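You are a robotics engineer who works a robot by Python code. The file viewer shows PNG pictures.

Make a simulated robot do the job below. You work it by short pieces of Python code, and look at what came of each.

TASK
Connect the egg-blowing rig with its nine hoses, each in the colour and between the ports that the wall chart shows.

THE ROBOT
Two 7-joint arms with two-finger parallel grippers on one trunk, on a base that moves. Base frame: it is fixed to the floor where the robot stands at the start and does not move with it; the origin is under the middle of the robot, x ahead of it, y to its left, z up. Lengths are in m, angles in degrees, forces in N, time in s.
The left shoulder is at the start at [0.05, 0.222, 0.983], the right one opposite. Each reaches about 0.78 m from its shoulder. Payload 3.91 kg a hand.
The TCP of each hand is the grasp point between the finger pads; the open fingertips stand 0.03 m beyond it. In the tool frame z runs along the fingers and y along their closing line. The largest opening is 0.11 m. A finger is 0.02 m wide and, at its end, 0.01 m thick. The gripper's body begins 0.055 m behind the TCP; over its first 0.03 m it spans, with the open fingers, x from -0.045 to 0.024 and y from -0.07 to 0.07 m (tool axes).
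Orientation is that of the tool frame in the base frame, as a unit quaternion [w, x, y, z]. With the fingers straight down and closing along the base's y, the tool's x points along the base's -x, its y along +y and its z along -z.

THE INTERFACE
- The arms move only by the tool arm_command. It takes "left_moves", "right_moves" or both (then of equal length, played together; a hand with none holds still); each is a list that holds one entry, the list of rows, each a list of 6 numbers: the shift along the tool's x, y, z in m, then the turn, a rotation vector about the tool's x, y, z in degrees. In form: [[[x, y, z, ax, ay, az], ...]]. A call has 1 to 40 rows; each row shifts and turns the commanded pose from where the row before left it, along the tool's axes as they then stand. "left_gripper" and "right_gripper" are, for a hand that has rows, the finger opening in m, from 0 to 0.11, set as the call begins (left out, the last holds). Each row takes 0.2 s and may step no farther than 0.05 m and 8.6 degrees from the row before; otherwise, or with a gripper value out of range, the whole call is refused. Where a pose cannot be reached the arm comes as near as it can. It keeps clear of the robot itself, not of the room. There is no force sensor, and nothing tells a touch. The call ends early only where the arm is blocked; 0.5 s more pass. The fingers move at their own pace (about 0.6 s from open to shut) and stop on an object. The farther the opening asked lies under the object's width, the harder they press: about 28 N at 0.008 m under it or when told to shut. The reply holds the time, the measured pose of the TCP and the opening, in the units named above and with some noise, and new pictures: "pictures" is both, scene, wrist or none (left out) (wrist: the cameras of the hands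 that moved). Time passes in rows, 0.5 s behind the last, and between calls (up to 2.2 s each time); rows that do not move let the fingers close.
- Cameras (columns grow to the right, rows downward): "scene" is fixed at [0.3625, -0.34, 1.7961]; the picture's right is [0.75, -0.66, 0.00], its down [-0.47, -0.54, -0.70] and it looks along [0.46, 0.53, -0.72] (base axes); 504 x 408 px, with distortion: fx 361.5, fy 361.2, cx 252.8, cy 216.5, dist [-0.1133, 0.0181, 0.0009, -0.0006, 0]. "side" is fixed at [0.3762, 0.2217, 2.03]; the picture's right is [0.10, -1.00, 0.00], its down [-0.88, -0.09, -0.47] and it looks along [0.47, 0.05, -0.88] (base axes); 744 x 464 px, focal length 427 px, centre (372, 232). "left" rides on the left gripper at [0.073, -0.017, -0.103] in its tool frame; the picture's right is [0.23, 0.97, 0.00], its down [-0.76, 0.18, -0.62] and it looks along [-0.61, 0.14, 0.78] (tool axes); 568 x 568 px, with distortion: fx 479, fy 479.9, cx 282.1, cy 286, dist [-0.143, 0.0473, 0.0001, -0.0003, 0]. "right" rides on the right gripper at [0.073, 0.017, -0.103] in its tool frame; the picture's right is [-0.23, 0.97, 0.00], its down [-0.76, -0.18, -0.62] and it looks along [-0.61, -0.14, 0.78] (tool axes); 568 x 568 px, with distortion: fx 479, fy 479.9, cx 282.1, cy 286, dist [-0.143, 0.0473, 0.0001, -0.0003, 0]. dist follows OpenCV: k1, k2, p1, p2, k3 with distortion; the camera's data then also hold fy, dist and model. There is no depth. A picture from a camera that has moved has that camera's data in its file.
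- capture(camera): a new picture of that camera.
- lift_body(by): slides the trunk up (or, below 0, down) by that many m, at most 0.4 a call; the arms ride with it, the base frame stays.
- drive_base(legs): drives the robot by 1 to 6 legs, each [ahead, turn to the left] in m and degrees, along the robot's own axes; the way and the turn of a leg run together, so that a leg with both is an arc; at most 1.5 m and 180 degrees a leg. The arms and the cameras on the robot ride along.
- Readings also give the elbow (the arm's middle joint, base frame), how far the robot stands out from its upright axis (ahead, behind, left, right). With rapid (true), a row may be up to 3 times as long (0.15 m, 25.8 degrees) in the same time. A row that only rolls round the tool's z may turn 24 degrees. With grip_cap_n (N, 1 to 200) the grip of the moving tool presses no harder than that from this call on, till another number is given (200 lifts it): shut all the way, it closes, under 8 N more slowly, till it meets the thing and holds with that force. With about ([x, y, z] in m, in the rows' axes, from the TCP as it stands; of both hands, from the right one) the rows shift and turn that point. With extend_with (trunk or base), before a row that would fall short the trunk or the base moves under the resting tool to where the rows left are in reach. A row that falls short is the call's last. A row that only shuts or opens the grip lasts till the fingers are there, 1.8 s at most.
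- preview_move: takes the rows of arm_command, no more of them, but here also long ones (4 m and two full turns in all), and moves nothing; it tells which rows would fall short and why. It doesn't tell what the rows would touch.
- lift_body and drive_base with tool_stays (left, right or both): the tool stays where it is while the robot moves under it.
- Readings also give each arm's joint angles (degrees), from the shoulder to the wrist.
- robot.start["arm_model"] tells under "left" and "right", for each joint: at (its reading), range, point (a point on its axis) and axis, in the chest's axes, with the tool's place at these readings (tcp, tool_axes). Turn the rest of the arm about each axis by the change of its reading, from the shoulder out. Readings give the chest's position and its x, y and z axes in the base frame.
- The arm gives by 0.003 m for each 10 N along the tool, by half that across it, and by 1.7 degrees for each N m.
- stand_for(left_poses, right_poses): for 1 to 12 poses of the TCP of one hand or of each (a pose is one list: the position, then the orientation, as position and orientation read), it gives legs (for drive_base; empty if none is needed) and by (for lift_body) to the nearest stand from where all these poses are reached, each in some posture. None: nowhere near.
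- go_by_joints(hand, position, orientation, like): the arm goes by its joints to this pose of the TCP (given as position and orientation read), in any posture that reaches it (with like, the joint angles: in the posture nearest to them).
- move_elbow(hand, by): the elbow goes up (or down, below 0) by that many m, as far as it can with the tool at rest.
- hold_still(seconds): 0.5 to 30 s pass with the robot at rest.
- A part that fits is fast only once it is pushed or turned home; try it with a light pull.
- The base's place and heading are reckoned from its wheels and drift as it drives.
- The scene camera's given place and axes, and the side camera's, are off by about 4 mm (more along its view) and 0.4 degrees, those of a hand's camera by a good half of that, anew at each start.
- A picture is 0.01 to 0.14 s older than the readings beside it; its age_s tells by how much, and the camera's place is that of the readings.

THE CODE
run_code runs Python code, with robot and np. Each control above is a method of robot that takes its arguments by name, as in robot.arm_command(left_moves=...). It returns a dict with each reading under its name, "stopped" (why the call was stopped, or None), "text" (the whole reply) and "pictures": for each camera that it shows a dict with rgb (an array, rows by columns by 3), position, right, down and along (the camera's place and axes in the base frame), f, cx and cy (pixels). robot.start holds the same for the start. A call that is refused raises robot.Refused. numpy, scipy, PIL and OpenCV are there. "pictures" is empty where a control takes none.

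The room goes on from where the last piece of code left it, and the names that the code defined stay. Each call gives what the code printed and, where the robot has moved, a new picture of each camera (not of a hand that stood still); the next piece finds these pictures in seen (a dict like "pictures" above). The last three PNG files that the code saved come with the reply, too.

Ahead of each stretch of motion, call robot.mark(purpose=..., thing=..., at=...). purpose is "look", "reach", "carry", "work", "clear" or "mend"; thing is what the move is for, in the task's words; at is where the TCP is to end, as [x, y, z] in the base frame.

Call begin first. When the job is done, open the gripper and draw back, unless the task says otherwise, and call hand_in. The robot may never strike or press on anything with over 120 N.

Request:
begin()

```text
The code runs in /workdir/runs/start0.
time: 0.0
left_position: [0.2748, 0.2952, 1.1368]
left_orientation: [0.0, 0.0, 1.0, 0.0]
left_gripper_width: 0.11
left_joint angles: [1.5, 132.3, 40.6, 97.2, -36.7, 114.4, -144.6]
left_elbow: [0.0594, 0.433, 1.1939]
right_position: [0.4027, -0.0125, 1.0922]
right_orientation: [0.0, 0.0, 1.0, 0.0]
right_gripper_width: 0.11
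right_joint angles: [123.9, 8.3, -79.3, 67.7, -62.2, 115.2, -111.0]
right_elbow: [0.2949, -0.2483, 1.1506]
trunk travel left (down, up): [-0.225, 0.257]
robot x, y, heading: [-0.0034, -0.0006, -0.1]
stands out: [0.448, 0.293, 0.508, 0.313]
chest position: [0.0005, 0.0004, 0.9821]
chest axes: [[1.0, 0.0, 0.0], [0.0, 1.0, 0.0], [0.0, 0.0, 1.0]]
at 0 s; pictures: scene, right, left, side
```

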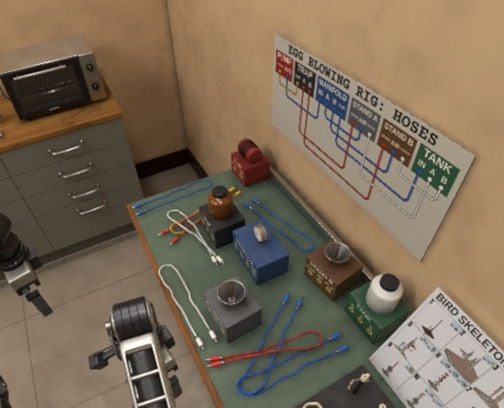

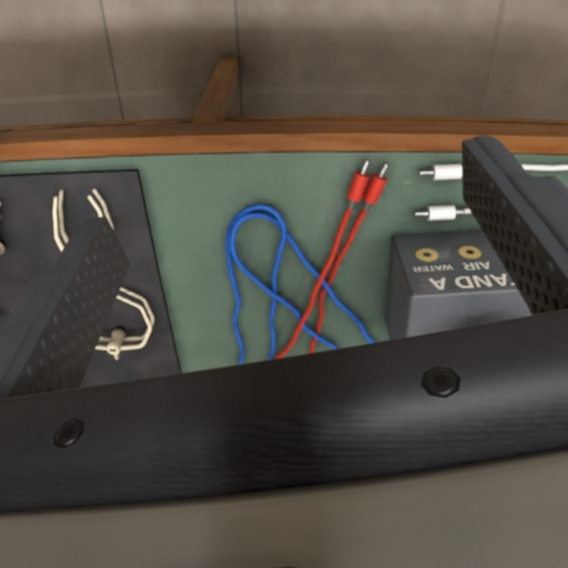

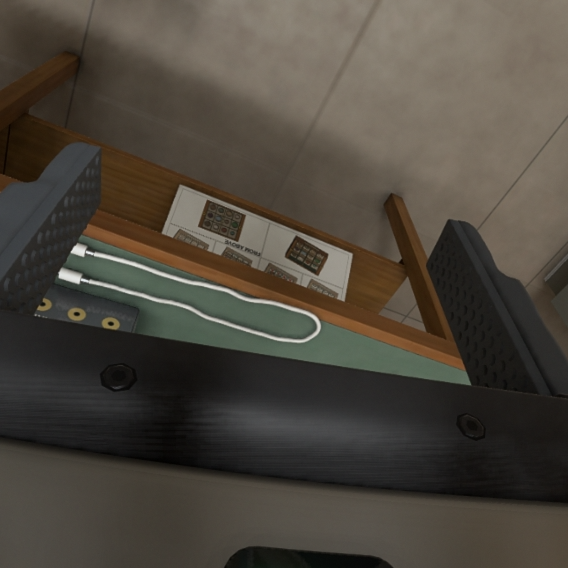

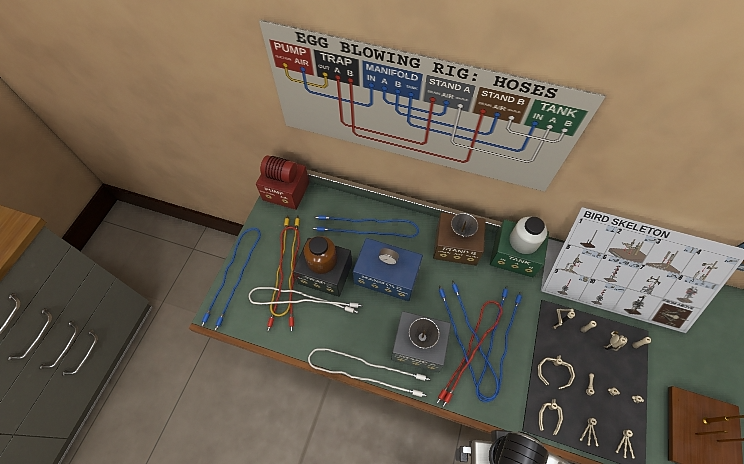

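```python
from PIL import Image
import cv2
print(robot.start.keys())
for k,v in robot.start.items():
    if k not in('pictures','text'): print(k,v)
P=robot.start['pictures']
for c,p in P.items():
    print(c,{k:v for k,v in p.items() if k!='rgb'})
def crop(rgb,box,s,name):
    im=Image.fromarray(rgb).crop(box); im=im.resize((int(im.width*s),int(im.height*s)),Image.LANCZOS); im.save(name)
crop(P['side']['rgb'],(250,10,620,200),4,'a.png')
crop(P['side']['rgb'],(180,140,560,420),4,'b.png')
crop(P['scene']['rgb'],(260,20,490,270),5,'c.png')
```

```text
dict_keys(['stopped', 'text', 'time', 'left_position', 'left_orientation', 'left_gripper_width', 'left_joint angles', 'left_elbow', 'right_position', 'right_orientation', 'right_gripper_width', 'right_joint angles', 'right_elbow', 'trunk travel left (down, up)', 'robot x, y, heading', 'stands out', 'chest position', 'chest axes', 'pictures', 'arm_model'])
stopped None
time 0.0
left_position [0.2748, 0.2952, 1.1368]
left_orientation [0.0, 0.0, 1.0, 0.0]
left_gripper_width 0.11
left_joint angles [1.5, 132.3, 40.6, 97.2, -36.7, 114.4, -144.6]
left_elbow [0.0594, 0.433, 1.1939]
right_position [0.4027, -0.0125, 1.0922]
right_orientation [0.0, 0.0, 1.0, 0.0]
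right_gripper_width 0.11
right_joint angles [123.9, 8.3, -79.3, 67.7, -62.2, 115.2, -111.0]
right_elbow [0.2949, -0.2483, 1.1506]
trunk travel left (down, up) [-0.225, 0.257]
robot x, y, heading [-0.0034, -0.0006, -0.1]
stands out [0.448, 0.293, 0.508, 0.313]
chest position [0.0005, 0.0004, 0.9821]
chest axes [[1.0, 0.0, 0.0], [0.0, 1.0, 0.0], [0.0, 0.0, 1.0]]
arm_model {'left': {'at': [1.49, 132.3, 40.65, 97.22, -36.69, 114.37, -144.6], 'range': [[-66.0, 170.0], [-23.0, 147.0], [-147.0, 147.0], [2.0, 144.0], [-164.0, 164.0], [-115.0, 115.0], [-172.0, 172.0]], 'point': [[0.05, 0.1578, 0.0], [0.05, 0.2222, 0.0], [0.0484, 0.2883, 0.0601], [0.0597, 0.4336, 0.2102], [0.1296, 0.3985, 0.2629], [0.275, 0.2952, 0.3438], [0.275, 0.2952, 0.2888]], 'axis': [[0.0, -1.0, 0.0], [0.9997, 0.0, 0.026], [0.0175, -0.7397, -0.6727], [0.6658, 0.5106, -0.5441], [-0.7422, 0.5278, -0.4129], [0.5795, 0.815, 0.0001], [-0.0004, 0.0001, 1.0]], 'slides': [False, False, False, False, False, False, False], 'tcp': [0.2751, 0.2951, 0.1538], 'tool_axes': [[-1.0, 0.0003, -0.0004], [0.0003, 1.0, -0.0001], [0.0004, -0.0001, -1.0]]}, 'right': {'at': [123.87, 8.3, -79.26, 67.72, -62.22, 115.16, -110.97], 'range': [[-66.0, 170.0], [-23.0, 147.0], [-147.0, 147.0], [2.0, 144.0], [-164.0, 164.0], [-115.0, 115.0], [-172.0, 172.0]], 'point': [[0.05, -0.1578, 0.0], [0.05, -0.2222, 0.0], [0.1234, -0.2351, 0.0492], [0.2948, -0.2457, 0.1688], [0.3398, -0.1779, 0.2164], [0.4033, -0.0125, 0.2998], [0.4033, -0.0124, 0.2448]], 'axis': [[0.0, -1.0, 0.0], [0.5573, 0.0, -0.8303], [0.8216, -0.1443, 0.5515], [-0.5699, -0.1844, 0.8007], [0.3243, 0.8449, 0.4254], [-0.9336, 0.3583, 0.0002], [-0.0001, 0.0003, -1.0]], 'slides': [False, False, False, False, False, False, False], 'tcp': [0.4033, -0.0124, 0.1098], 'tool_axes': [[-1.0,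 0.0004, 0.0001], [0.0004, 1.0, 0.0003], [-0.0001, 0.0003, -1.0]]}}
scene {'position': array([ 0.3625, -0.34  ,  1.7961]), 'right': array([ 0.7546, -0.6562,  0.    ]), 'down': array([-0.4701, -0.5406, -0.6977]), 'along': array([ 0.4578,  0.5264, -0.7164]), 'f': 361.5, 'cx': 252.8, 'cy': 216.5, 'fy': 361.2, 'dist': array([-0.1133,  0.0181,  0.0009, -0.0006,  0.    ]), 'model': 'radial', 'age_s': 0.115}
right {'position': array([0.3307, 0.0046, 1.1968]), 'right': array([2.270e-01, 9.738e-01, 1.000e-04]), 'down': array([ 0.7615, -0.1775,  0.6234]), 'along': array([ 0.6072, -0.1415, -0.7818]), 'f': 479.0, 'cx': 282.1, 'cy': 286.0, 'fy': 479.9, 'dist': array([-1.43e-01,  4.73e-02,  1.00e-04, -3.00e-04,  0.00e+00]), 'model': 'radial', 'age_s': 0.123}
left {'position': array([0.2022, 0.2798, 1.2401]), 'right': array([-2.258e-01,  9.742e-01, -1.000e-04]), 'down': array([0.7615, 0.1765, 0.6236]), 'along': array([ 0.6075,  0.1407, -0.7817]), 'f': 479.0, 'cx': 282.1, 'cy': 286.0, 'fy': 479.9, 'dist': array([-1.43e-01,  4.73e-02,  1.00e-04, -3.00e-04,  0.00e+00]), 'model': 'radial', 'age_s': 0.114}
side {'position': array([0.3762, 0.2217, 2.03  ]), 'right': array([ 0.0969, -0.9953,  0.    ]), 'down': array([-0.8759, -0.0853, -0.4748]), 'along': array([ 0.4726,  0.046 , -0.8801]), 'f': 427.3, 'cx': 372.0, 'cy': 232.0, 'age_s': 0.123}
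at 0 s; pictures: a.png, b.png, c.png
```

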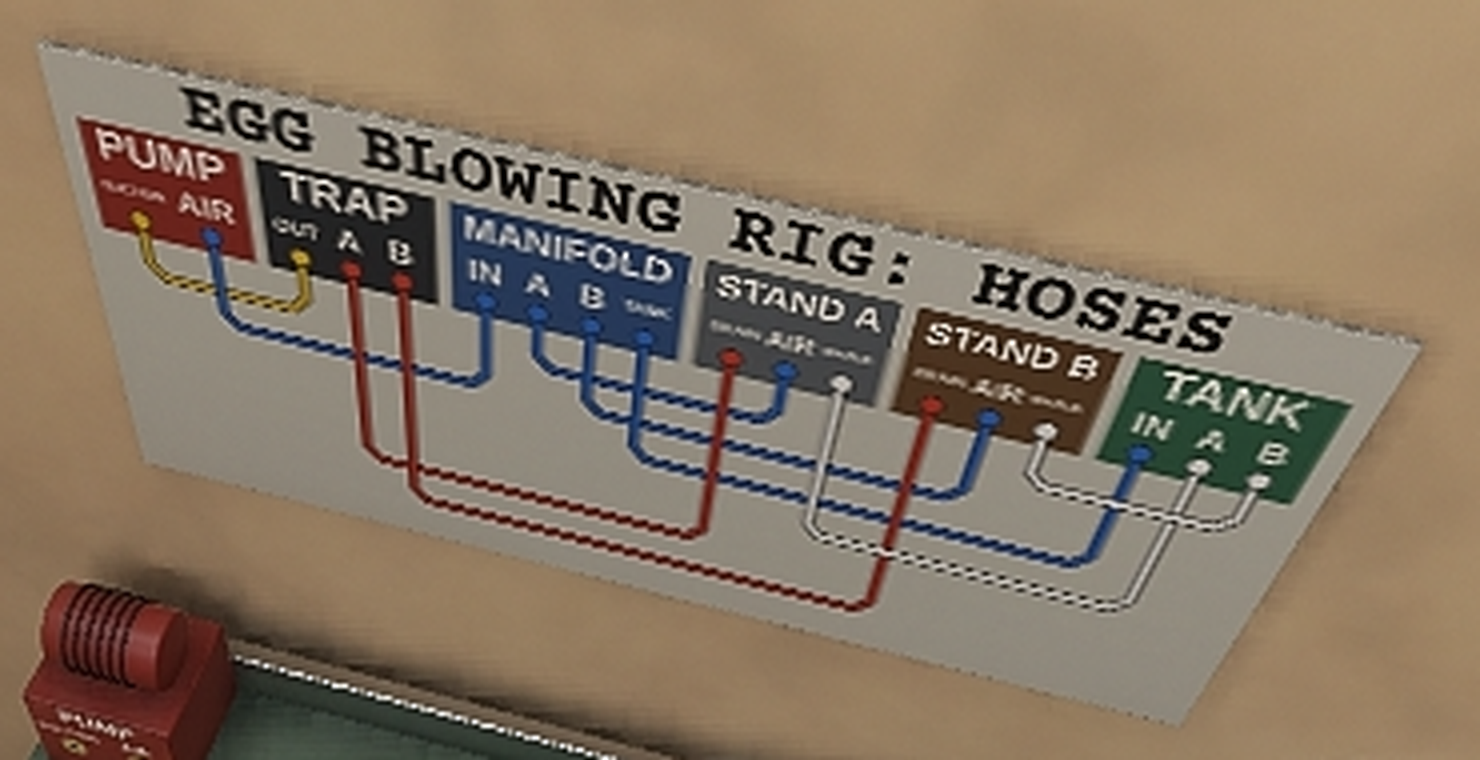

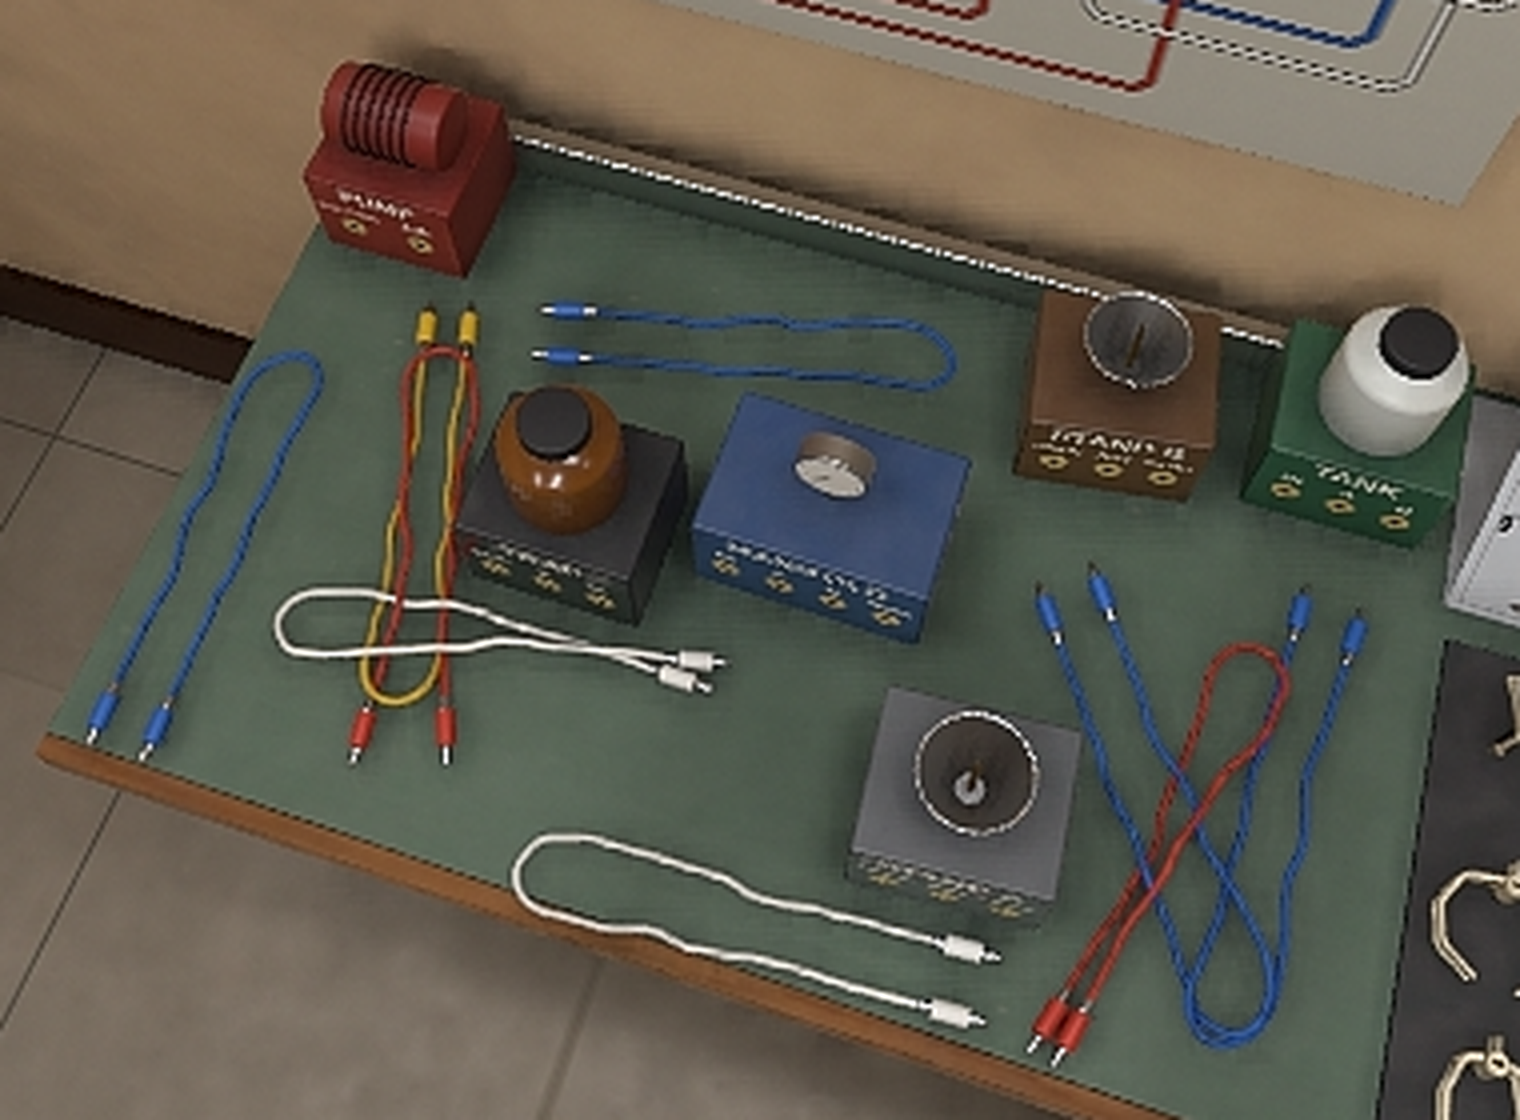

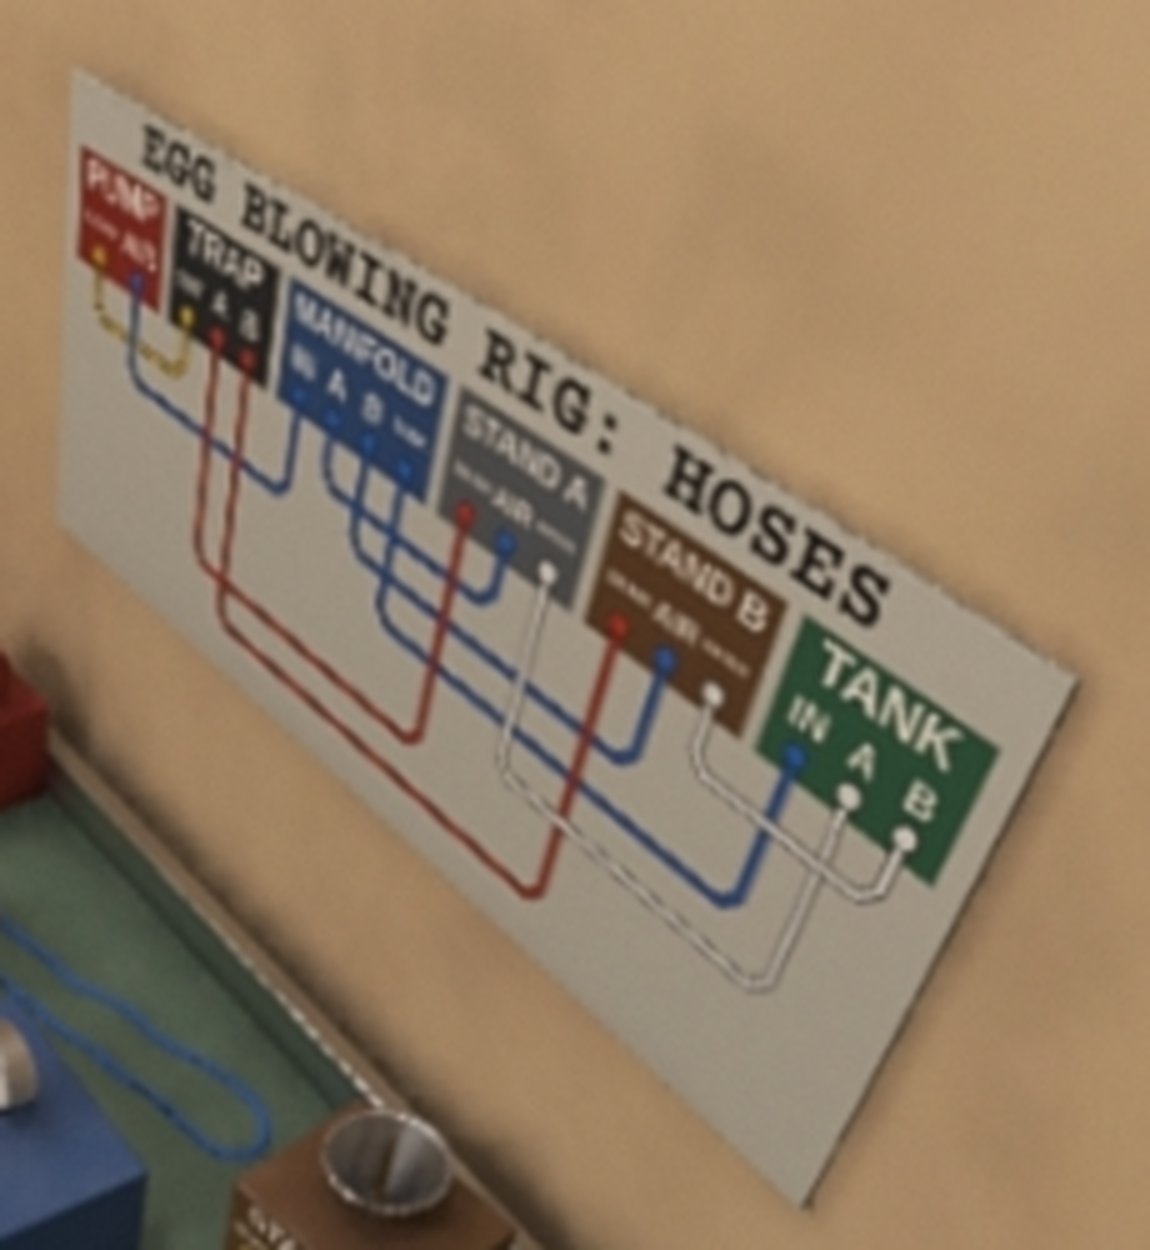

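```python
import numpy as np, cv2
from scipy.spatial.transform import Rotation as Rot
from scipy.optimize import least_squares
def cap(c,n=1):
    ims=[];p=None
    ps=[]
    for i in range(n):
        r=robot.capture(camera=c); p=r['pictures'][c]; ims.append(p['rgb'].astype(np.float32)); ps.append(p)
    p=dict(p); p['rgb']=np.clip(np.mean(ims,0)+.5,0,255).astype(np.uint8)
    for k in ('position','right','down','along'): p[k]=np.mean([q[k] for q in ps],0)
    return p
def Kd(p):
    K=np.array([[p['f'],0,p['cx']],[0,p.get('fy',p['f']),p['cy']],[0,0,1.]]); d=np.array(p.get('dist',np.zeros(5)),float); return K,d
def Rc(p): return np.array([p['right'],p['down'],p['along']],float).T
def ray(p,uv):
    K,d=Kd(p); x=cv2.undistortPointsIter(np.array([[uv]],float),K,d,None,None,(3,50,1e-9))[0,0]
    v=Rc(p)@np.array([x[0],x[1],1]); return np.array(p['position'],float),v/np.linalg.norm(v)
def proj(p,X):
    K,d=Kd(p); X=np.atleast_2d(X).astype(float); Y=(X-p['position'])@np.linalg.inv(Rc(p)).T
    return cv2.projectPoints(Y,np.zeros(3),np.zeros(3),K,d)[0].reshape(-1,2).squeeze()
def onz(p,uv,z):
    o,v=ray(p,uv); return o+v*(z-o[2])/v[2]
def tri(obs):
    A=np.zeros((3,3));b=np.zeros(3);rs=[]
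    for p,uv in obs:
        o,v=ray(p,uv);M=np.eye(3)-np.outer(v,v);A+=M;b+=M@o;rs.append((o,M))
    X=np.linalg.solve(A,b); return X,[round(float(np.linalg.norm(M@(X-o))),4) for o,M in rs]
from PIL import ImageDraw
def crop(p,box,s,name,grid=10,pts=None,gain=1):
    rgb=p['rgb'] if isinstance(p,dict) else p
    if gain!=1: rgb=np.clip(rgb.astype(float)*gain,0,255).astype(np.uint8)
    im=Image.fromarray(rgb).crop(box); im=im.resize((int(im.width*s),int(im.height*s)),Image.BICUBIC)
    d=ImageDraw.Draw(im)
    if grid:
        for x in range((box[0]//grid+1)*grid,box[2],grid):
            X=(x-box[0]+.5)*s; d.line([(X,0),(X,8)],fill=(255,255,0)); d.text((X+2,8),str(x),fill=(255,255,0))
        for y in range((box[1]//grid+1)*grid,box[3],grid):
            Y=(y-box[1]+.5)*s; d.line([(0,Y),(8,Y)],fill=(255,255,0)); d.text((10,Y-4),str(y),fill=(255,255,0))
    if pts is not None:
        for u,v in np.atleast_2d(pts):
            X=(u-box[0]+.5)*s;Y=(v-box[1]+.5)*s
            d.line([(X-5,Y),(X+5,Y)],fill=(255,0,255)); d.line([(X,Y-5),(X,Y+5)],fill=(255,0,255))
    if name: im.save(name)
    return im
S0=cap('side',8); C0=cap('scene',8); R0=cap('right',4); L0=cap('left',4)
crop(C0,(120,130,300,290),8,'a.png')
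crop(C0,(190,230,420,408),6,'b.png')
crop(R0,(200,130,568,380),4,'c.png',grid=20)
```

```text
at 0 s; pictures: a.png, b.png, c.png
```

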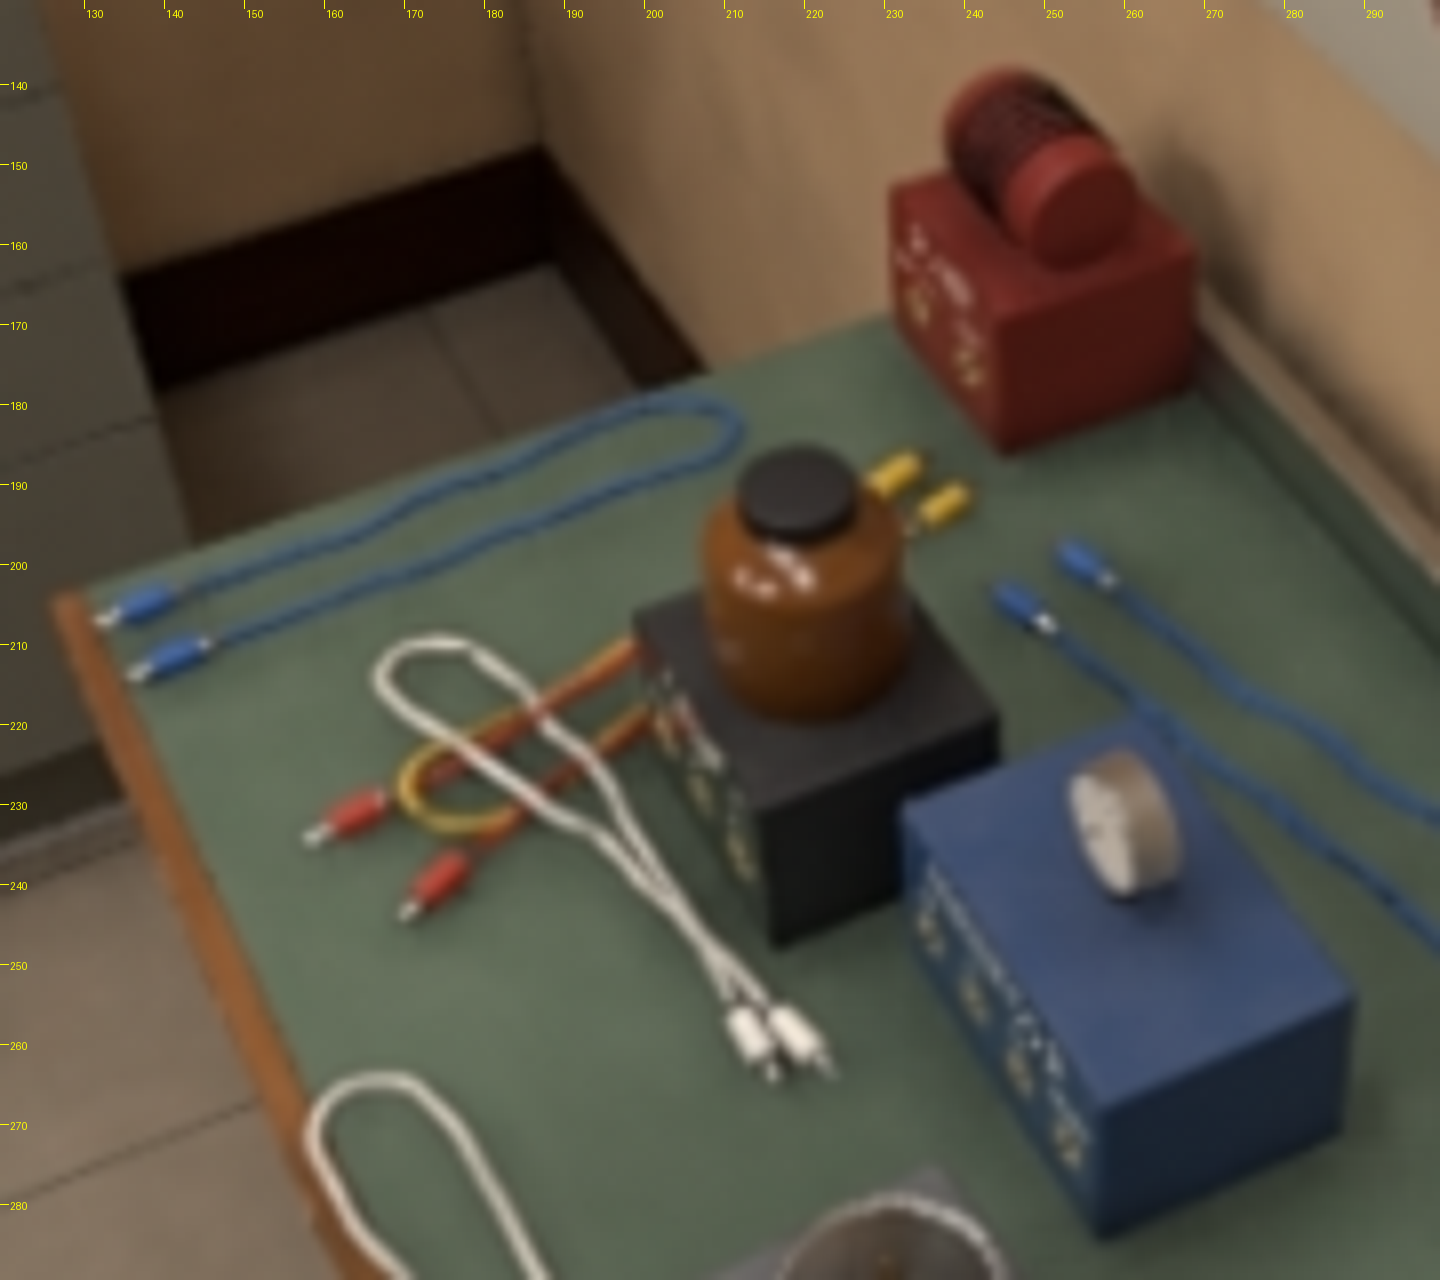

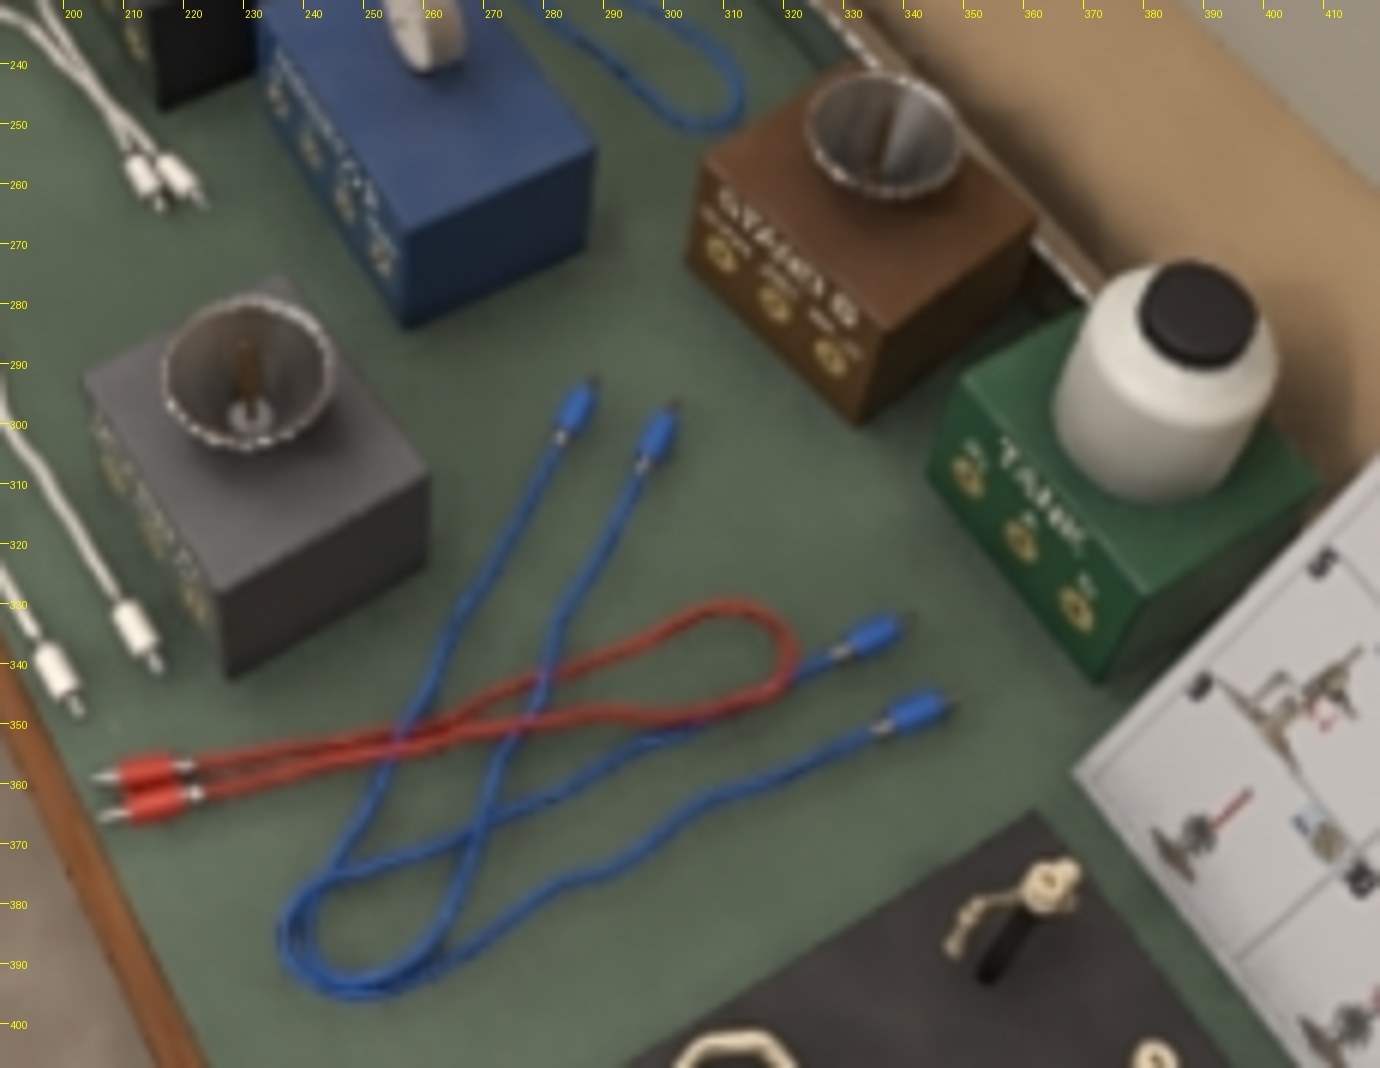

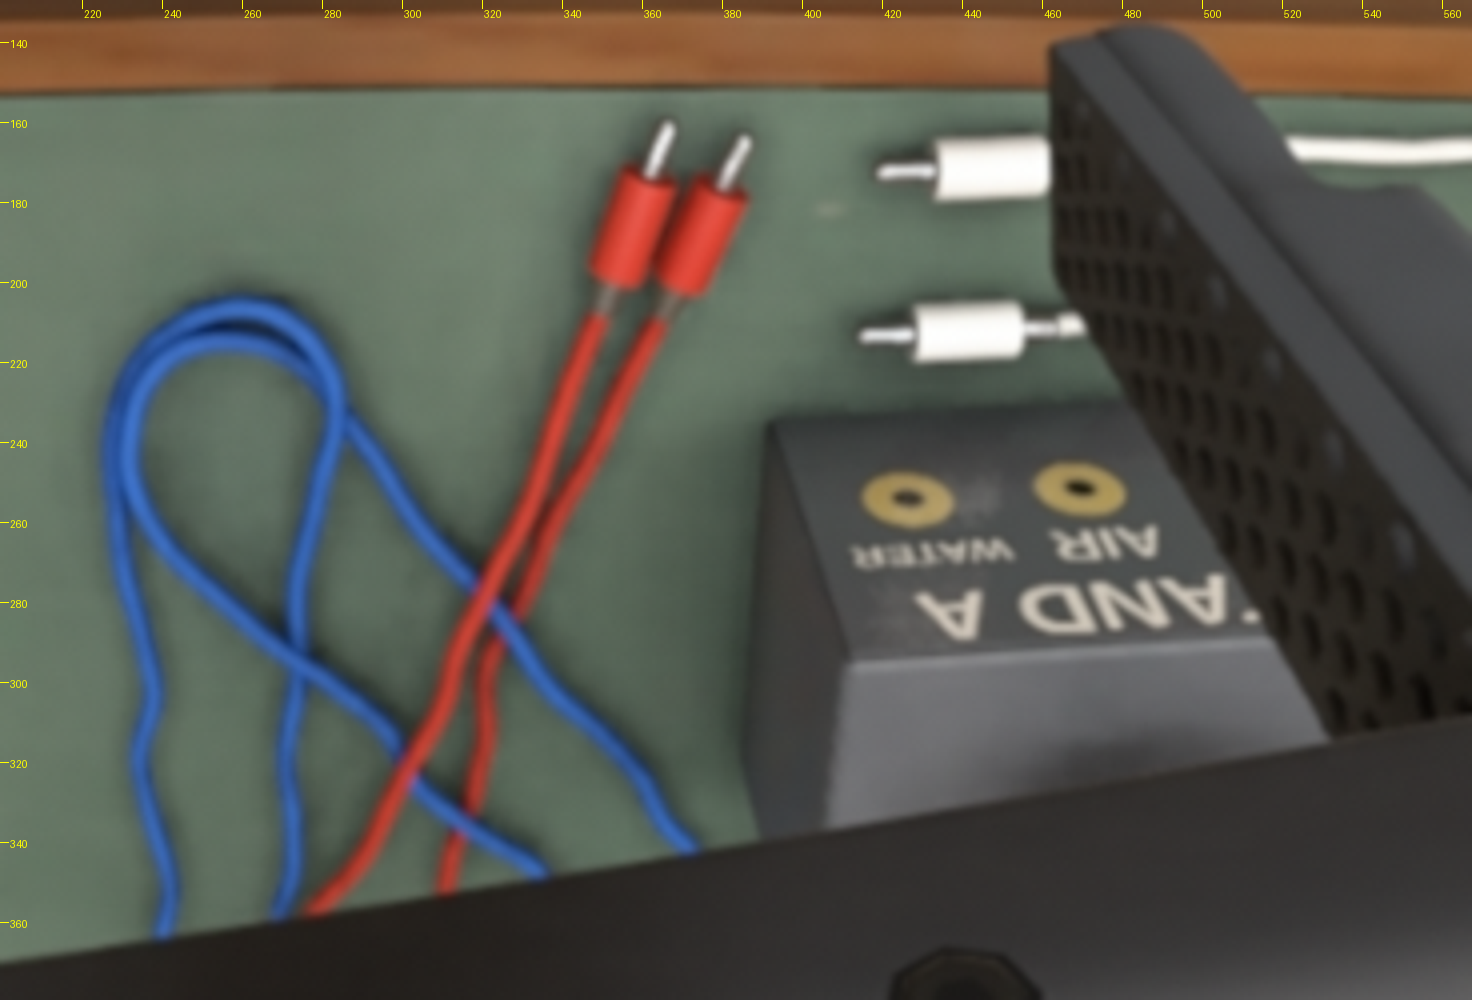

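```python
crop(S0,(185,145,365,340),8,'a.png')
crop(S0,(340,200,560,310),7,'b.png')
crop(S0,(370,275,540,420),8,'c.png')
```

```text
at 0 s; pictures: a.png, b.png, c.png
```

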